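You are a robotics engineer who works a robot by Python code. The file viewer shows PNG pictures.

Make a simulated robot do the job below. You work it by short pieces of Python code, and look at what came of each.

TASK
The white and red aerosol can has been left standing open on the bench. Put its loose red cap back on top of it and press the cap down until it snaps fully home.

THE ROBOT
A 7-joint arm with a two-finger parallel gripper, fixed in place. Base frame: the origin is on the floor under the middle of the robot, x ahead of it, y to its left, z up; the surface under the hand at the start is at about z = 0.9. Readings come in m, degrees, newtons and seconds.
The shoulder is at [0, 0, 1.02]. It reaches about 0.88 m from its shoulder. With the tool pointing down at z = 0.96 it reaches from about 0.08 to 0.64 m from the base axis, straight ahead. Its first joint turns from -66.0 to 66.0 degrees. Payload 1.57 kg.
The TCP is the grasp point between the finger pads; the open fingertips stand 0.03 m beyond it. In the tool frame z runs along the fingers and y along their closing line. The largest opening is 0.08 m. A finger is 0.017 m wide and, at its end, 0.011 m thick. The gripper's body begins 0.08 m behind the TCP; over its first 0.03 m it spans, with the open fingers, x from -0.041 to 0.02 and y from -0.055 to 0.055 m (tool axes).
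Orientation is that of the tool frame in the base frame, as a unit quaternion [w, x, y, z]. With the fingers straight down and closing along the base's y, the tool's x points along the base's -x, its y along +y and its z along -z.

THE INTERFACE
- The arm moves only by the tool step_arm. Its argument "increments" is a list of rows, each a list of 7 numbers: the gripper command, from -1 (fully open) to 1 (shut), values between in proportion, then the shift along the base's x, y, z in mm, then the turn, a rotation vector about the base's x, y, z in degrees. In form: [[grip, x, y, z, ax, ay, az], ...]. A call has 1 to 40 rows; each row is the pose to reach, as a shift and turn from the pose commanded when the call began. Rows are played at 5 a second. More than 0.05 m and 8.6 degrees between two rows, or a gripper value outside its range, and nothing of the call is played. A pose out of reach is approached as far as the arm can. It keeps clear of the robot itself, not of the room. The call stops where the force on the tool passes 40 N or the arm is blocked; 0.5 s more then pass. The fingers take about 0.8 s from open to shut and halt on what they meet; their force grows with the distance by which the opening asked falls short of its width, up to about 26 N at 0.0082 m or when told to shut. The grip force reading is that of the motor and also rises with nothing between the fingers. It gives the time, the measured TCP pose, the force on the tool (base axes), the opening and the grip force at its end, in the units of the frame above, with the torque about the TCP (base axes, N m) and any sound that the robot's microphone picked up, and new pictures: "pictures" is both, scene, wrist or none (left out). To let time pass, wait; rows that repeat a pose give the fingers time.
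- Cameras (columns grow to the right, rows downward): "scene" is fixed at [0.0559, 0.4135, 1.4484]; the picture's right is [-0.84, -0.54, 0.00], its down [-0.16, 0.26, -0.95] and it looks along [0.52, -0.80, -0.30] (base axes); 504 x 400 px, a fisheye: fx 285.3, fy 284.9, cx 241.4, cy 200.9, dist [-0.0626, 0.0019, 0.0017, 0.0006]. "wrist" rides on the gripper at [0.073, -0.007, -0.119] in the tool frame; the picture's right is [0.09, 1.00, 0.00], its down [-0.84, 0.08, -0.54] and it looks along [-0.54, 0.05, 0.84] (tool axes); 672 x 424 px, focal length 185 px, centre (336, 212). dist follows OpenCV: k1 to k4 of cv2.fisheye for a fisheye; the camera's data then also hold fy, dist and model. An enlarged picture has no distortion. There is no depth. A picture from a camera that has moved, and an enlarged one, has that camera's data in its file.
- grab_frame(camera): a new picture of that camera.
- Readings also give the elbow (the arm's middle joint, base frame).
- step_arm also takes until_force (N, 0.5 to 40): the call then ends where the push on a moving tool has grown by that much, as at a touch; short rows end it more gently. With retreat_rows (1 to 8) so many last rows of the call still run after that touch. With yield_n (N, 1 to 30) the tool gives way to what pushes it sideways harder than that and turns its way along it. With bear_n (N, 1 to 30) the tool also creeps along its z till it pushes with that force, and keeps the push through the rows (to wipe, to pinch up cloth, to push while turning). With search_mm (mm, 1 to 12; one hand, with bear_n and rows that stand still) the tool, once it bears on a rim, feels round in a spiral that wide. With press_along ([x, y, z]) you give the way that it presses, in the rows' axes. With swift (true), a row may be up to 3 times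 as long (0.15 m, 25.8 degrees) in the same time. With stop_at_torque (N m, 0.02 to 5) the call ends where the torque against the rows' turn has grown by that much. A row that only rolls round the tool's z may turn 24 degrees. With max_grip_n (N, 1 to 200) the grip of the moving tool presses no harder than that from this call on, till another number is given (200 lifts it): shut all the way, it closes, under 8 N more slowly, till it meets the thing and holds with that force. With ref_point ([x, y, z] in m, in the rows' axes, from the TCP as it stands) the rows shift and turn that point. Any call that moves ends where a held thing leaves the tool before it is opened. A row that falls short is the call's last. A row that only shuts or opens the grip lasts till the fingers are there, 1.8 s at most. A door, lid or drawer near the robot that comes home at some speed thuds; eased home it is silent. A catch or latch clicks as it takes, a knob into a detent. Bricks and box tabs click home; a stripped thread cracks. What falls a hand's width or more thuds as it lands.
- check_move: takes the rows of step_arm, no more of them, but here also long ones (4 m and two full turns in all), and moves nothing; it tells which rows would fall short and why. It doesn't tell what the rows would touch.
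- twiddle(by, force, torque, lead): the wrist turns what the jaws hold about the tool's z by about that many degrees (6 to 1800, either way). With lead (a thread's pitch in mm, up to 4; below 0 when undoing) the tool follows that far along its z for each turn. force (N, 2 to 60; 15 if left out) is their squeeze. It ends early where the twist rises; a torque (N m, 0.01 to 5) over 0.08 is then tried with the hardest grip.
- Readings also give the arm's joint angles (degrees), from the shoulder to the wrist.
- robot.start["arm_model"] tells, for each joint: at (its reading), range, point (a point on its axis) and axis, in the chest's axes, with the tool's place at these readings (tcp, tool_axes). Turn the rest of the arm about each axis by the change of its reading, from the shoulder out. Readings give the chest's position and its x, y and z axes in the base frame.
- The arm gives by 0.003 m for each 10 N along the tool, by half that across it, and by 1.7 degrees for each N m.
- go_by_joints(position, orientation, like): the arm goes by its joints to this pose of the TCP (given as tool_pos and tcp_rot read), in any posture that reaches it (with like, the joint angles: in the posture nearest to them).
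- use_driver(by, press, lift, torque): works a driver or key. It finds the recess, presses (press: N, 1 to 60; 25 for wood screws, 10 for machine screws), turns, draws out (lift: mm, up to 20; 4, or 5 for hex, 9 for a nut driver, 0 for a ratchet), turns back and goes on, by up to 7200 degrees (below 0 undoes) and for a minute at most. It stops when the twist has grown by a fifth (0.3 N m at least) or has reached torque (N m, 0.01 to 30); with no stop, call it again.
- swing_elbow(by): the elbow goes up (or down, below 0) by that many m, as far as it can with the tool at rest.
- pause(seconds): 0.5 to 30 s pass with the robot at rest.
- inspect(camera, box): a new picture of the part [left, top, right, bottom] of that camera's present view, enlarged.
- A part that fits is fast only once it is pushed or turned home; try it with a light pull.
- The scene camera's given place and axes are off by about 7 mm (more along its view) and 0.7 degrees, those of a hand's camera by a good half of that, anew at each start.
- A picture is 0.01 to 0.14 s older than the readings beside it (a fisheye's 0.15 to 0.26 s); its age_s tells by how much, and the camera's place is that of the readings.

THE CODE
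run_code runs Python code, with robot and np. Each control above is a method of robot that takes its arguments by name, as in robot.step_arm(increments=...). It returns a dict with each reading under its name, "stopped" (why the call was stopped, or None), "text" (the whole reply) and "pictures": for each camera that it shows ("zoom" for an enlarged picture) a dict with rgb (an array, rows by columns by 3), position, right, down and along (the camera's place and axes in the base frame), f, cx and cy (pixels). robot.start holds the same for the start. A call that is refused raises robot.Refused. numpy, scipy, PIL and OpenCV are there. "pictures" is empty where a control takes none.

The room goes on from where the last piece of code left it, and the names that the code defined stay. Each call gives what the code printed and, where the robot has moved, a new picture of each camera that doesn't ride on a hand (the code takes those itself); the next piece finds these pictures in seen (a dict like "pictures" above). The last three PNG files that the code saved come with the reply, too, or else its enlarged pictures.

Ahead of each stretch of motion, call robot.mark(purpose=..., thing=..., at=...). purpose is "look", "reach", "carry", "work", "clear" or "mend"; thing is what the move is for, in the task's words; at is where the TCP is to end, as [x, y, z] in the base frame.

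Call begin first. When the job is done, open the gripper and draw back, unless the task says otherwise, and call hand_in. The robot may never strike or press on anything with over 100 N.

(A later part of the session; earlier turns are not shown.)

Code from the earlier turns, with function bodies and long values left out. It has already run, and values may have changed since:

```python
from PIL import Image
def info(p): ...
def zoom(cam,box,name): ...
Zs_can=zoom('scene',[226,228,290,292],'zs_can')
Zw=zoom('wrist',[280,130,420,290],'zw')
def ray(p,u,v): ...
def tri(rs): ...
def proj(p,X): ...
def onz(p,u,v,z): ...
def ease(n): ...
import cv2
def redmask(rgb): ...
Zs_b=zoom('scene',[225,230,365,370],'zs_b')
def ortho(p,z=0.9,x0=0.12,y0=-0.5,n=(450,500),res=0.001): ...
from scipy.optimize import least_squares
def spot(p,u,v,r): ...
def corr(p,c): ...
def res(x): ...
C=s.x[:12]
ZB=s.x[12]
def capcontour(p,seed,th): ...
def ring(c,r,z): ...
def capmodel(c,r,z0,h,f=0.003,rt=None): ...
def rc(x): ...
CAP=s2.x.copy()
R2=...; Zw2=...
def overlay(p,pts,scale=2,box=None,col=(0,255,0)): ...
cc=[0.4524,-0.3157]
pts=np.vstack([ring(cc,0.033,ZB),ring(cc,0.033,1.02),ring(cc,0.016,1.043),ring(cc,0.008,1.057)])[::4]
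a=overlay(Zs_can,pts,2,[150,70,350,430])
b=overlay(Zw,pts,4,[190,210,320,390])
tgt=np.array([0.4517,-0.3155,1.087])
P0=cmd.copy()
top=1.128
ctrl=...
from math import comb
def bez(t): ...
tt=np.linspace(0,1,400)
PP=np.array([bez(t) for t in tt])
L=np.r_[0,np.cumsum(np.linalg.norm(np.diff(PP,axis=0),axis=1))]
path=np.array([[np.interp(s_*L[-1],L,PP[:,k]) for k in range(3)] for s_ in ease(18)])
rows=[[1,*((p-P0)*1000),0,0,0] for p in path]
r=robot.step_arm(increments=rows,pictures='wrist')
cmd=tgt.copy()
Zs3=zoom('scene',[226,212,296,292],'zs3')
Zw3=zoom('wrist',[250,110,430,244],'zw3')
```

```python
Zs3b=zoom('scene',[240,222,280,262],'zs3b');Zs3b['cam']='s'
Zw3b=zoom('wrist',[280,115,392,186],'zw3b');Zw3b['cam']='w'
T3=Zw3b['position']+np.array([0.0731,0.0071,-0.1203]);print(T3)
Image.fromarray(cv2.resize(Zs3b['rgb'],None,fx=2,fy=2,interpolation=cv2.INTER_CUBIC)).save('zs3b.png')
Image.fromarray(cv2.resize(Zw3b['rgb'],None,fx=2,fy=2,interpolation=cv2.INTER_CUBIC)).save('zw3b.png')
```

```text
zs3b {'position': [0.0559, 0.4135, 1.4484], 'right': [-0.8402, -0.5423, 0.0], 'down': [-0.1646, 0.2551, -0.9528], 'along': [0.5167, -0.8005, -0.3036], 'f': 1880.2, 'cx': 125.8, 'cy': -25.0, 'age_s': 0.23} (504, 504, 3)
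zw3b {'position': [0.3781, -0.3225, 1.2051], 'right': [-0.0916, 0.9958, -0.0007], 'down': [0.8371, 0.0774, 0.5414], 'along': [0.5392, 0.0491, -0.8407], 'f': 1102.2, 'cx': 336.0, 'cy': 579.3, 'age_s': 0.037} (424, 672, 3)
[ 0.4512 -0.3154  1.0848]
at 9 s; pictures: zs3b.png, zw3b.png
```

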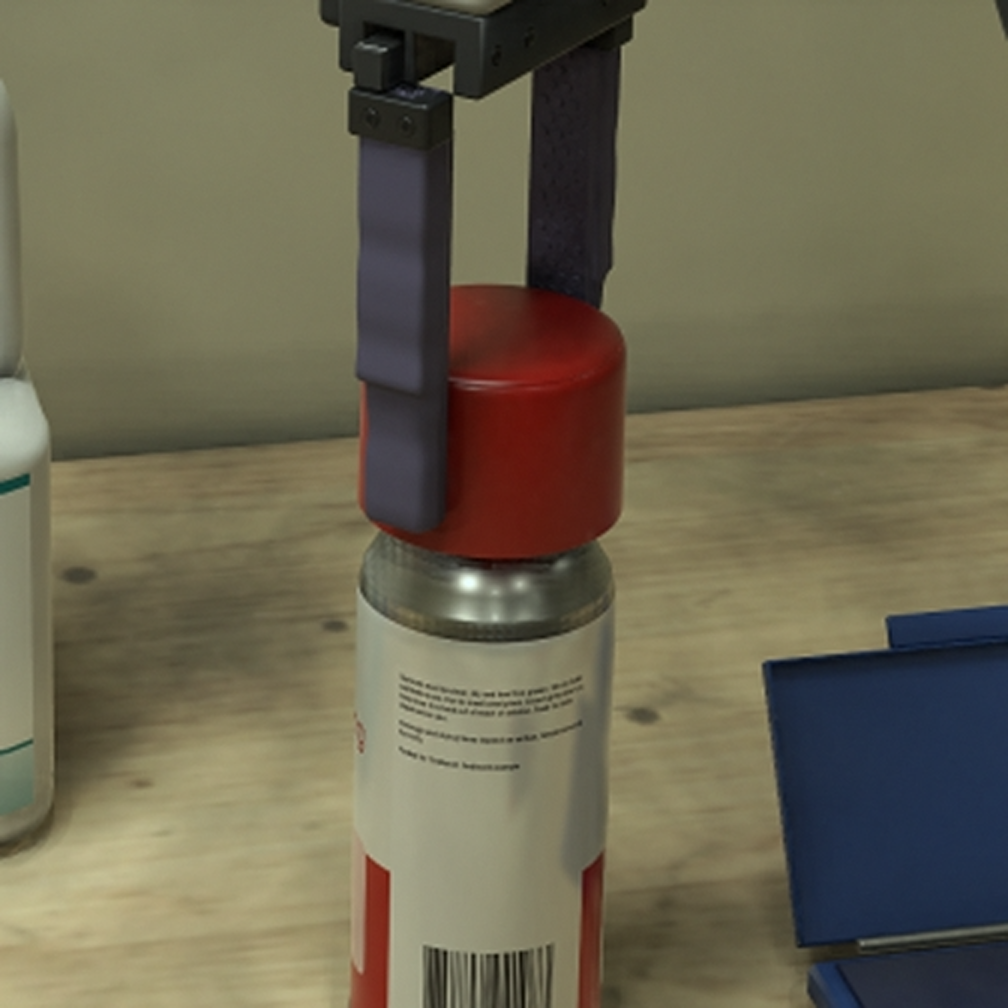

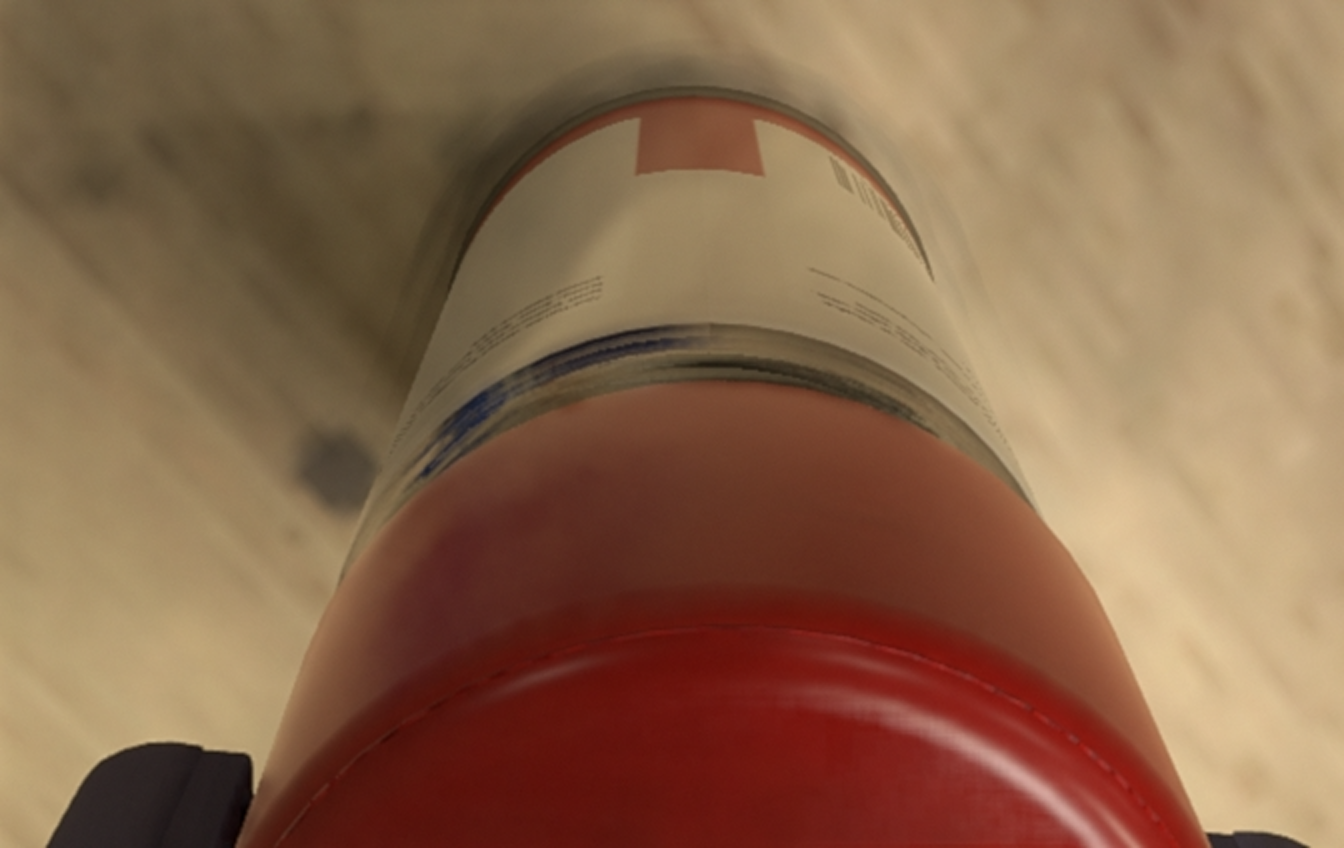

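```python
pw=corr(Zw3b,C);ps=corr(Zs3b,C)
def d_ring(p,pts,c,r,z):
    o=[]
    for u,v in pts:
        X=onz(p,u/2,v/2,z);o.append(np.linalg.norm(X[:2]-c)-r)
    return np.array(o)
def d_side(p,pts,c,r):
    o=[]
    for u,v in pts:
        a,d=ray(p,u/2,v/2);d=d[:2]/np.linalg.norm(d[:2]);e=c-a[:2];o.append(abs(e[0]*d[1]-e[1]*d[0])-r)
    return np.array(o)
can_top_w=[(700,323),(600,337),(800,334),(500,380),(900,376),(1000,458)]
can_side_w=[(440,318),(400,425),(360,525),(950,320),(1000,430)]
can_bot_w=[(700,86),(600,104),(800,110),(500,182),(900,205)]
can_top_s=[(500,642),(420,632),(570,631)]
can_side_s=[(358,610),(614,610),(354,850),(606,850)]
cap_bot_w=[(720,380),(600,395),(850,397),(500,435),(940,437),(400,510),(1030,510)]
cap_side_w=[(300,680),(265,775),(1110,625),(1185,790)]
cap_bot_s=[(500,557),(440,551),(570,546)]
cap_side_s=[(360,490),(623,490),(626,380)]
def rr(x):
    c=x[:2];r_=x[2];z=x[3];k=x[4:6];rk=x[6];zk=x[7]
    return 1000*np.concatenate([d_ring(pw,can_top_w,c,r_,z),d_side(pw,can_side_w,c,r_),0.3*d_ring(pw,can_bot_w,c,r_+0.0005,ZB),0.4*d_ring(ps,can_top_s,c+x[8:10],r_,z),d_side(ps,can_side_s,c+x[8:10],r_),
      d_ring(pw,cap_bot_w,k,rk,zk),d_side(pw,cap_side_w,k,rk),0.4*d_ring(ps,cap_bot_s,k+x[8:10],rk,zk),d_side(ps,cap_side_s,k+x[8:10],rk),x[8:10]*0.15])
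s3=least_squares(rr,[.452,-.3157,.032,1.024,.452,-.3157,.0326,1.046,0,0],x_scale=0.001)
print(s3.x.round(4));print(s3.fun.round(2));print('can - cap mm',((s3.x[:2]-s3.x[4:6])*1000).round(2),'gap',s3.x[7]-s3.x[3])
```

```text
[ 4.5000e-01 -3.1630e-01  3.1400e-02  1.0224e+00  4.4910e-01 -3.1540e-01
  3.1900e-02  1.0456e+00  8.0000e-04  4.0000e-04]
[-0.2  -0.23 -0.09 -0.23 -0.1   0.18  0.19 -0.02  0.03 -0.    0.14 -0.07
 -0.02 -0.04  0.03 -0.07 -0.01  0.24  0.01  0.06 -0.1  -0.23  0.57  0.09
  0.12  0.23  0.12  0.12  0.13 -0.1   0.04 -0.09  0.01 -0.1  -0.02  0.11
 -0.36  0.02 -0.02 -0.48  0.11  0.05]
can - cap mm [ 0.83 -0.87] gap 0.023173659970260996
at 9 s; pictures: none, as the robot has not moved
```

```python
robot.mark(purpose='carry',thing='red cap',at=[0.452,-0.3162,1.063])
zs=[-3,-7,-11,-14,-16.5,-18.5,-20,-21.5,-23,-24.5,-26,-27.5]
rows=[[1,0.8*min(1,(i+1)/3),-0.8*min(1,(i+1)/3),z,0,0,0] for i,z in enumerate(zs)]
r=robot.step_arm(increments=rows,until_force=5,pictures='wrist');R4=r
print(r['text'])
Zs4=zoom('scene',[240,222,280,262],'zs4');Zs4['cam']='s'
Zw4=zoom('wrist',[280,115,392,186],'zw4');Zw4['cam']='w'
print(Zw4['position']+np.array([0.0731,0.0071,-0.1203]))
Image.fromarray(cv2.resize(Zs4['rgb'],None,fx=2,fy=2,interpolation=cv2.INTER_CUBIC)).save('zs4.png')
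Image.fromarray(cv2.resize(Zw4['rgb'],None,fx=2,fy=2,interpolation=cv2.INTER_CUBIC)).save('zw4.png')
```

```text
t: 11.3
tool_pos: [0.4529, -0.317, 1.0704]
tcp_rot: [0.0, 0.0, 1.0, 0.0]
force: [0.1, 0.2, 0.3]
torque: [-0.01, 0.01, 0.01]
gripper_width: 0.065
grip_force: 26.2
joint angles: [35.0, 38.1, 4.9, 50.7, 0.0, 86.4, -35.0]
elbow: [0.2176, -0.1478, 1.2804]
joints allow a turn about the tool's z of: [200.0, -130.0]
chest position: [0.001, -0.0003, 1.0198]
chest axes: [[1.0, 0.0, 0.0], [0.0, 1.0, 0.0], [0.0, 0.0, 1.0]]
stopped in row 8: the force on the tool changed by as much as was asked; the commanded pose now lies on the row's line, as far along as the tool got
zs4 {'position': [0.0559, 0.4136, 1.4484], 'right': [-0.8402, -0.5423, 0.0], 'down': [-0.1646, 0.2551, -0.9528], 'along': [0.5167, -0.8005, -0.3036], 'f': 1880.2, 'cx': 125.8, 'cy': -25.0, 'age_s': 0.24} (504, 504, 3)
zw4 {'position': [0.3793, -0.3244, 1.1908], 'right': [-0.0917, 0.9957, 0.0018], 'down': [0.8371, 0.0761, 0.5418], 'along': [0.5394, 0.0513, -0.8405], 'f': 1102.2, 'cx': 336.0, 'cy': 579.3, 'age_s': 0.047} (424, 672, 3)
[ 0.4524 -0.3173  1.0705]
at 11 s; pictures: scene, zs4.png, zw4.png
```

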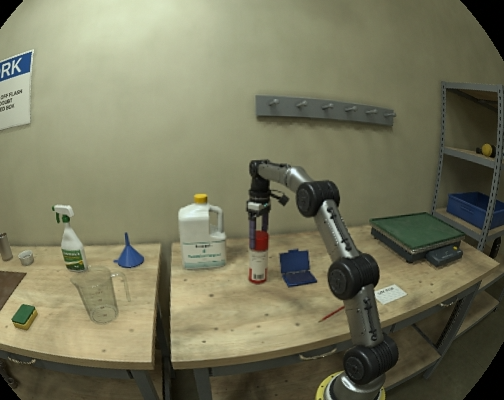

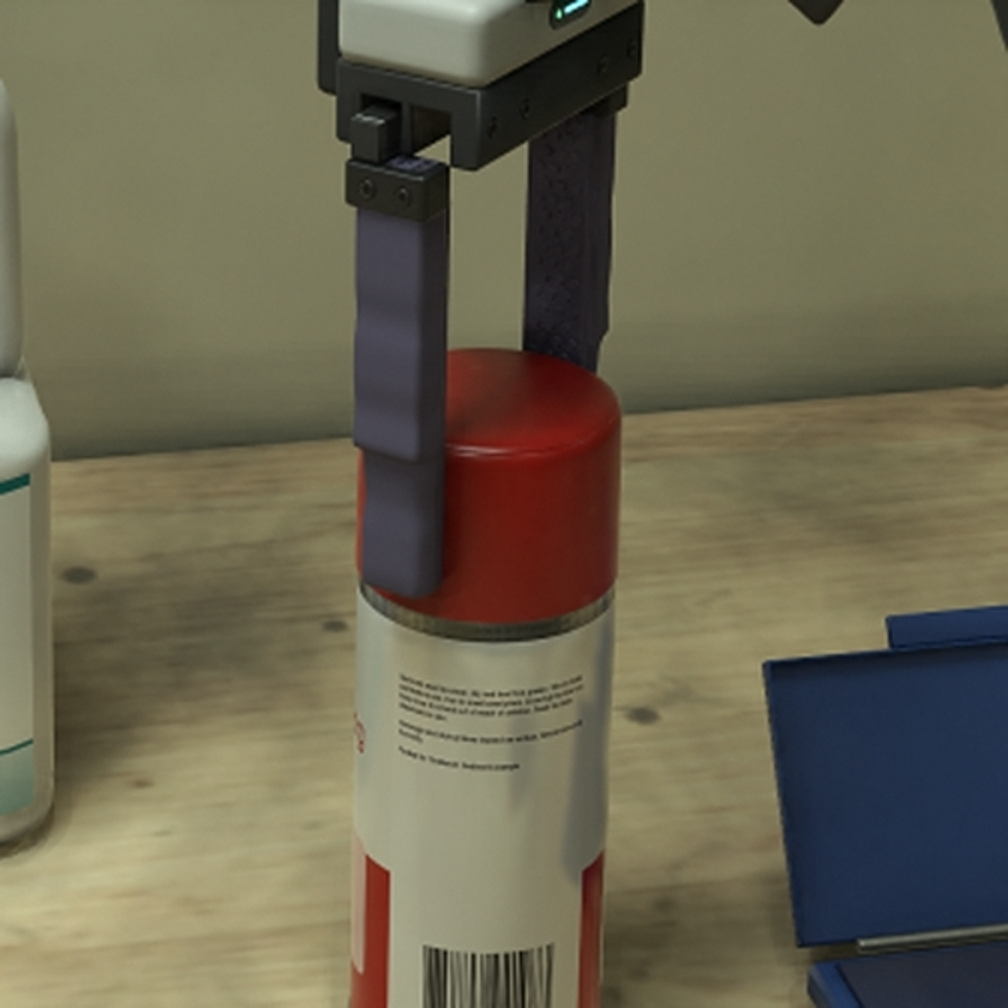

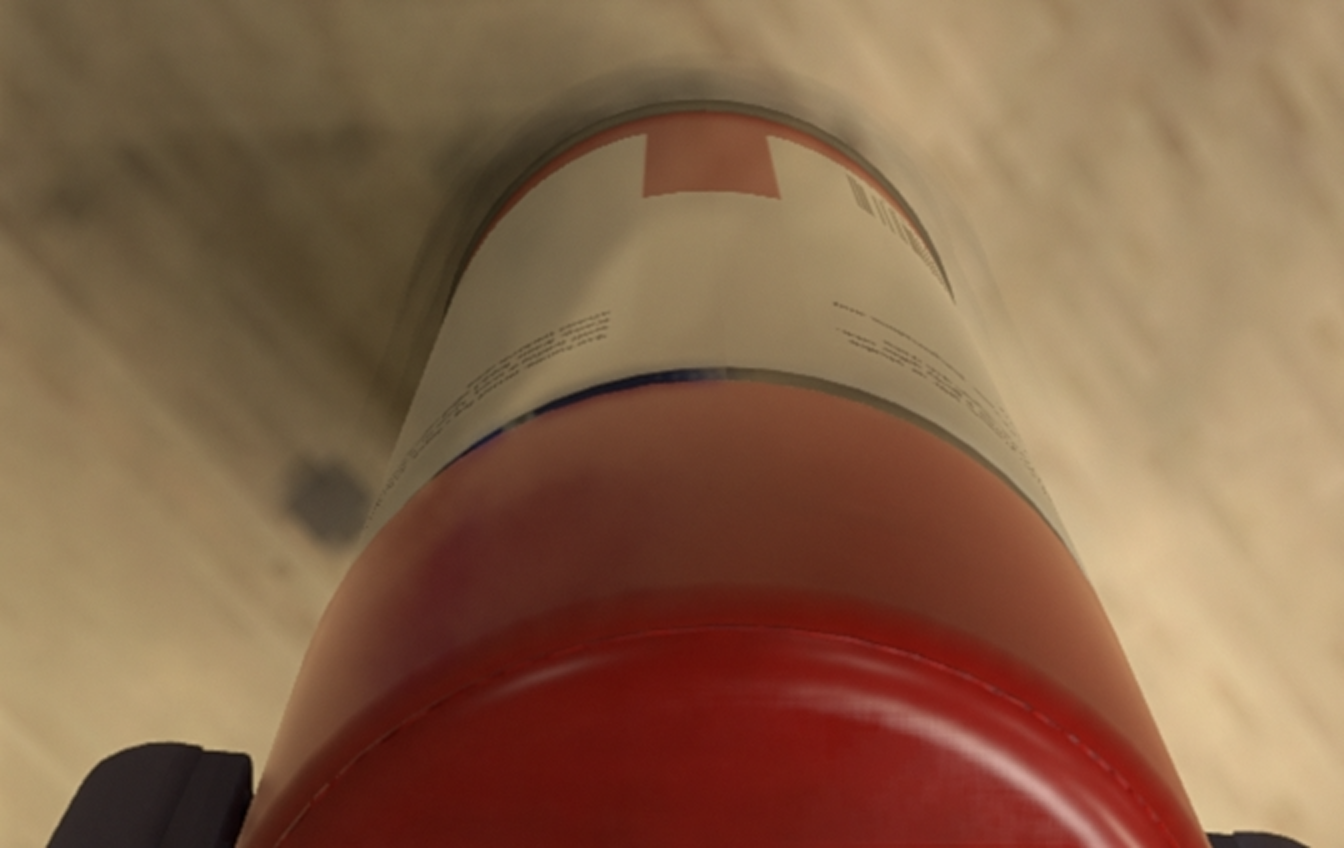

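```python
robot.mark(purpose='work',thing='red cap',at=[0.4524,-0.317,1.062])
rows=[[1,0,0.4*min(1,(i+1)/2),-1.5*(i+1),0,0,0] for i in range(13)]
r=robot.step_arm(increments=rows,until_force=34,pictures='wrist');R5=r
print(r['text'])
def look(n):
    a=zoom('scene',[240,222,280,262],'zs'+n);a['cam']='s'
    b=zoom('wrist',[280,115,392,186],'zw'+n);b['cam']='w'
    print(b['position']+np.array([0.0731,0.0071,-0.1203]))
    Image.fromarray(cv2.resize(a['rgb'],None,fx=2,fy=2,interpolation=cv2.INTER_CUBIC)).save('zs'+n+'.png')
    Image.fromarray(cv2.resize(b['rgb'],None,fx=2,fy=2,interpolation=cv2.INTER_CUBIC)).save('zw'+n+'.png')
    return a,b
Zs5,Zw5=look('5')
```

```text
t: 14.2
tool_pos: [0.4523, -0.3167, 1.0699]
tcp_rot: [0.002, 0.001, 1.0, -0.001]
force: [-4.1, 2.9, 29.0]
torque: [0.33, 0.42, 0.02]
gripper_width: 0.065
grip_force: 26.0
joint angles: [35.0, 37.8, 5.1, 51.2, 0.0, 85.7, -35.0]
elbow: [0.2113, -0.1508, 1.2787]
joints allow a turn about the tool's z of: [200.0, -130.0]
chest position: [0.0006, -0.0, 1.0198]
chest axes: [[1.0, 0.0, 0.0004], [0.0, 1.0, -0.0003], [-0.0004, 0.0003, 1.0]]
heard: snap
zs5 {'position': [0.0553, 0.4139, 1.4483], 'right': [-0.8402, -0.5423, -0.0002], 'down': [-0.1643, 0.2548, -0.9529], 'along': [0.5168, -0.8006, -0.3032], 'f': 1880.2, 'cx': 125.8, 'cy': -25.0, 'age_s': 0.232} (504, 504, 3)
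zw5 {'position': [0.3791, -0.3218, 1.1888], 'right': [-0.0917, 0.9957, -0.0024], 'down': [0.8349, 0.0782, 0.5448], 'along': [0.5427, 0.048, -0.8385], 'f': 1102.2, 'cx': 336.0, 'cy': 579.3, 'age_s': 0.039} (424, 672, 3)
[ 0.4522 -0.3147  1.0685]
at 14 s; pictures: scene, zs5.png, zw5.png
```

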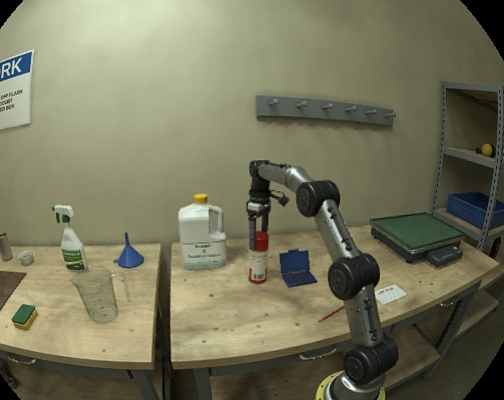

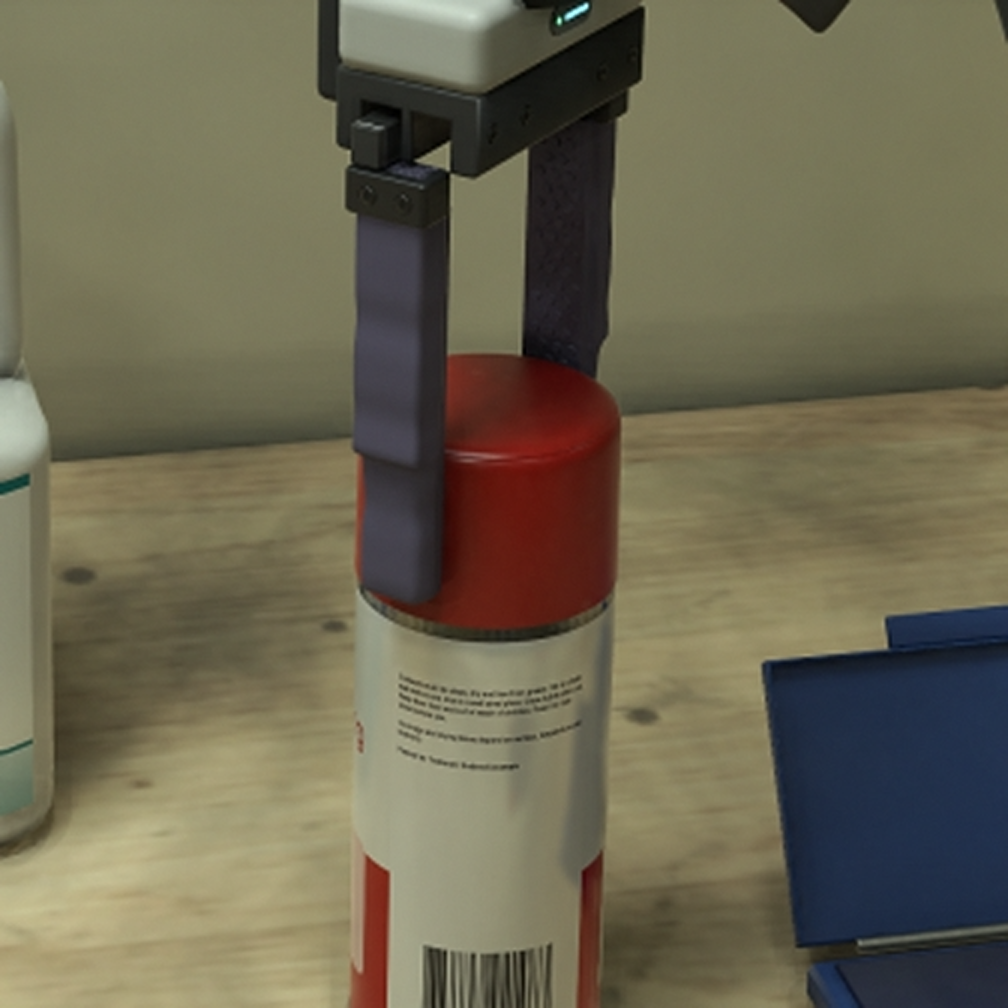

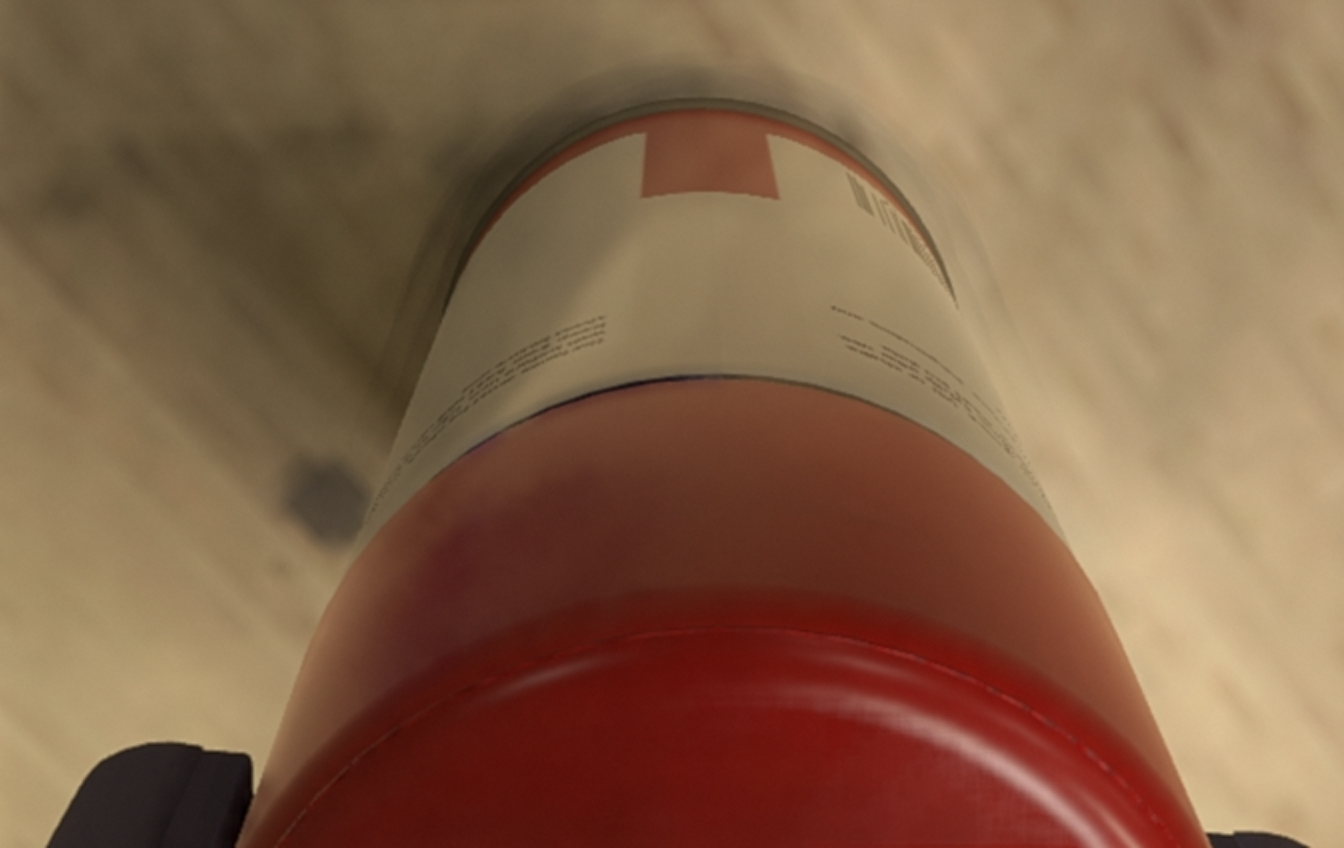

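```python
robot.mark(purpose='work',thing='red cap',at=[0.4524,-0.3167,1.073])
rows=[[1,0,0,22.5*s_,0,0,0] for s_ in ease(6)]+[[1,0,0,22.5,0,0,0]]*2
r=robot.step_arm(increments=rows,pictures='wrist');R6=r
print(r['text'])
Zs6,Zw6=look('6')
Zs6c=zoom('scene',[226,212,296,292],'zs6c')
```

```text
t: 15.9
tool_pos: [0.4523, -0.318, 1.0707]
tcp_rot: [0.0, 0.0, 1.0, 0.0]
force: [0.0, 0.1, -3.3]
mean force: [-0.49, -0.01, -2.83]
torque: [0.0, 0.02, -0.02]
gripper_width: 0.065
grip_force: 25.9
joint angles: [35.0, 38.4, 4.6, 50.1, 0.0, 86.9, -35.0]
elbow: [0.2157, -0.1523, 1.279]
joints allow a turn about the tool's z of: [200.0, -130.0]
chest position: [0.001, -0.0003, 1.0198]
chest axes: [[1.0, 0.0, 0.0], [0.0, 1.0, 0.0], [0.0, 0.0, 1.0]]
zs6 {'position': [0.0559, 0.4135, 1.4484], 'right': [-0.8402, -0.5423, 0.0], 'down': [-0.1647, 0.2551, -0.9528], 'along': [0.5167, -0.8005, -0.3037], 'f': 1880.2, 'cx': 125.8, 'cy': -25.0, 'age_s': 0.25} (504, 504, 3)
zw6 {'position': [0.3796, -0.3245, 1.1921], 'right': [-0.0933, 0.9956, 0.0007], 'down': [0.8376, 0.0781, 0.5406], 'along': [0.5381, 0.051, -0.8413], 'f': 1102.2, 'cx': 336.0, 'cy': 579.3, 'age_s': 0.024} (424, 672, 3)
[ 0.4527 -0.3174  1.0718]
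zs6c {'position': [0.0559, 0.4135, 1.4484], 'right': [-0.8402, -0.5423, 0.0], 'down': [-0.1647, 0.2551, -0.9528], 'along': [0.5167, -0.8005, -0.3037], 'f': 1681.9, 'cx': 129.0, 'cy': -66.3, 'age_s': 0.25} (504, 504, 3)
at 16 s; pictures: scene, zs6.png, zw6.png, zs6c.png
```

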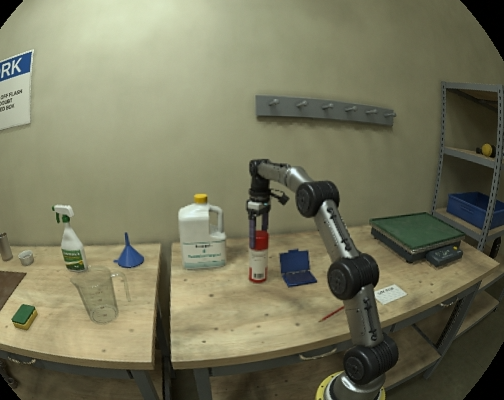

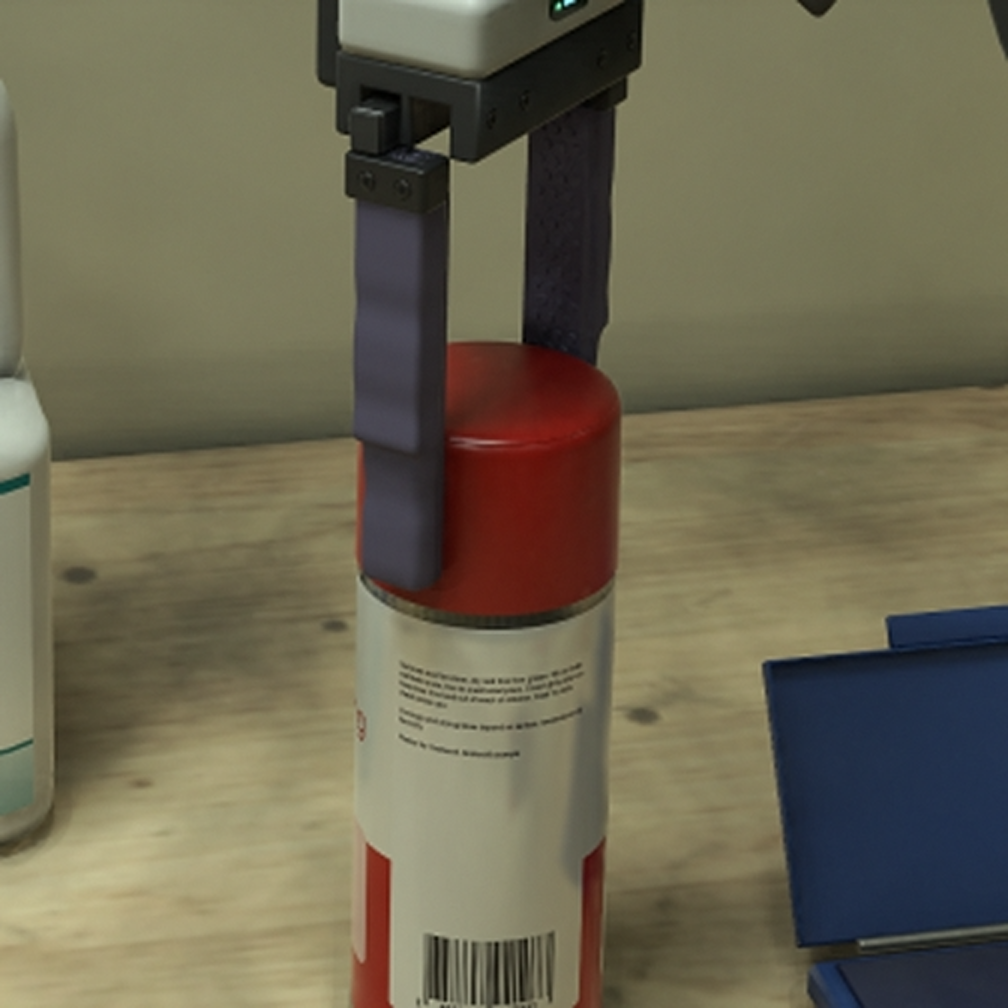

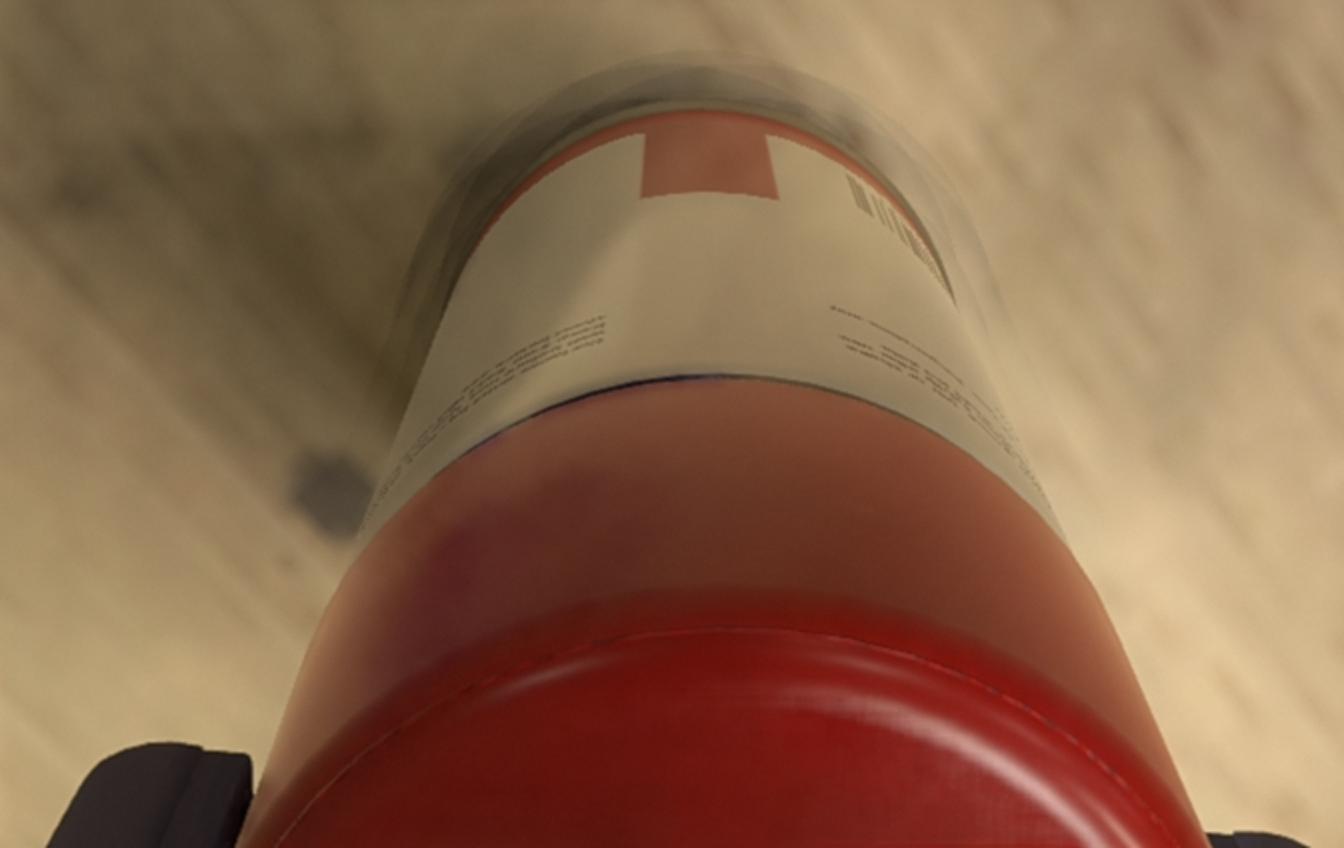

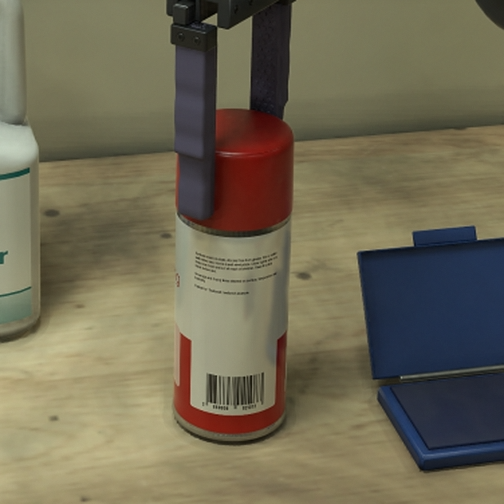

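```python
robot.mark(purpose='carry',thing='aerosol can',at=[0.4524,-0.3170,1.0685])
r=robot.step_arm(increments=[[1,0,0.2,-1.5,0,0,0],[1,0,0.4,-3.5,0,0,0],[1,0,0.5,-5,0,0,0],[1,0,0.5,-5.8,0,0,0]])
print(r['text'])
if r['force'][2]>-1.5:
    robot.mark(purpose='clear',thing='red cap',at=[0.412,-0.292,1.178])
    r=robot.step_arm(increments=[[-1,0,0,0,0,0,0]]);print(r['gripper_width'],r['force'],r['tool_pos'])
    if r['gripper_width']>0.077:
        rows=[]
        for s_ in ease(9):
            h=max(0,(s_-0.45)/0.55)**1.5
            rows.append([-1,-40*h,25*h,110*s_,0,0,0])
        r=robot.step_arm(increments=rows);print(r['text'])
    Zs7=zoom('scene',[226,212,296,292],'zs7')
    Zw7=zoom('wrist',[230,110,430,290],'zw7')
```

```text
t: 17.0
tool_pos: [0.4525, -0.3164, 1.0694]
tcp_rot: [0.001, 0.0, 1.0, 0.0]
force: [0.1, -2.1, 2.8]
torque: [-0.01, 0.01, 0.03]
gripper_width: 0.065
grip_force: 25.5
joint angles: [34.9, 37.9, 5.1, 50.9, 0.0, 85.9, -34.9]
elbow: [0.214, -0.1486, 1.2807]
joints allow a turn about the tool's z of: [200.0, -130.0]
chest position: [0.001, -0.0003, 1.0198]
chest axes: [[1.0, 0.0, 0.0001], [0.0, 1.0, 0.0], [-0.0001, 0.0, 1.0]]
0.08 [0.2, 0.0, -0.1] [0.4526, -0.3163, 1.0667]
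t: 19.7
tool_pos: [0.4128, -0.2909, 1.1766]
tcp_rot: [0.002, 0.0, 1.0, -0.001]
force: [-0.3, 0.4, -0.1]
torque: [-0.01, -0.01, -0.02]
gripper_width: 0.08
grip_force: 0.0
joint angles: [35.2, 33.2, -1.0, 46.9, 0.0, 100.6, -35.2]
elbow: [0.184, -0.1306, 1.3169]
joints allow a turn about the tool's z of: [200.0, -130.0]
chest position: [0.001, -0.0003, 1.0198]
chest axes: [[1.0, 0.0, 0.0], [0.0, 1.0, 0.0], [0.0, 0.0, 1.0]]
zs7 {'position': [0.0559, 0.4135, 1.4484], 'right': [-0.8402, -0.5423, 0.0], 'down': [-0.1646, 0.2551, -0.9528], 'along': [0.5167, -0.8005, -0.3036], 'f': 1681.9, 'cx': 129.0, 'cy': -66.3, 'age_s': 0.228} (504, 504, 3)
zw7 {'position': [0.339, -0.2979, 1.2969], 'right': [-0.0921, 0.9958, -0.0028], 'down': [0.8344, 0.0786, 0.5454], 'along': [0.5433, 0.0479, -0.8381], 'f': 434.7, 'cx': 350.1, 'cy': 240.3, 'age_s': 0.035} (424, 672, 3)
at 20 s; pictures: scene, zs7.png, zw7.png
```

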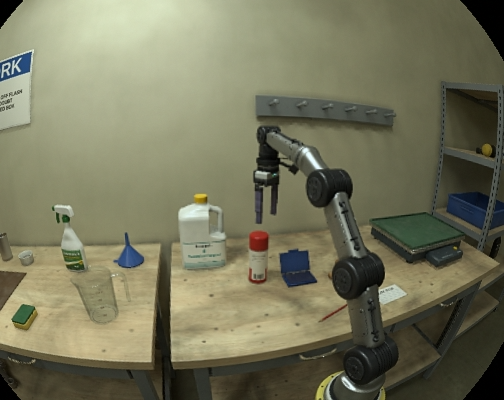

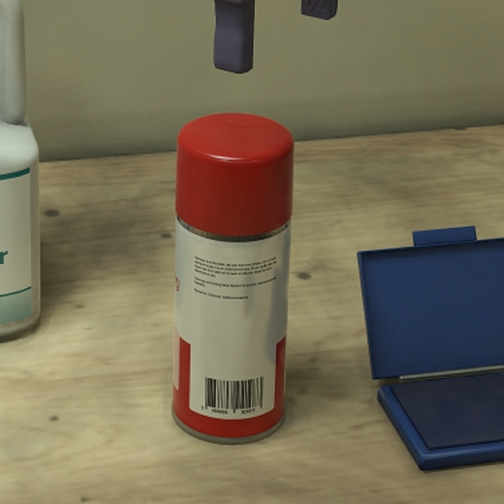

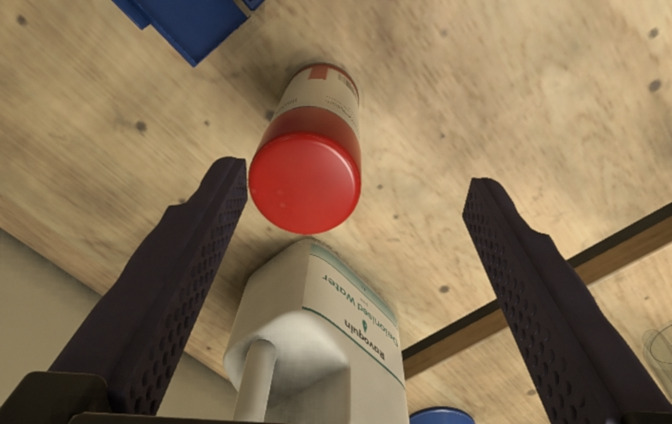

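Request:
hand_in()

```text
Handed in.
```

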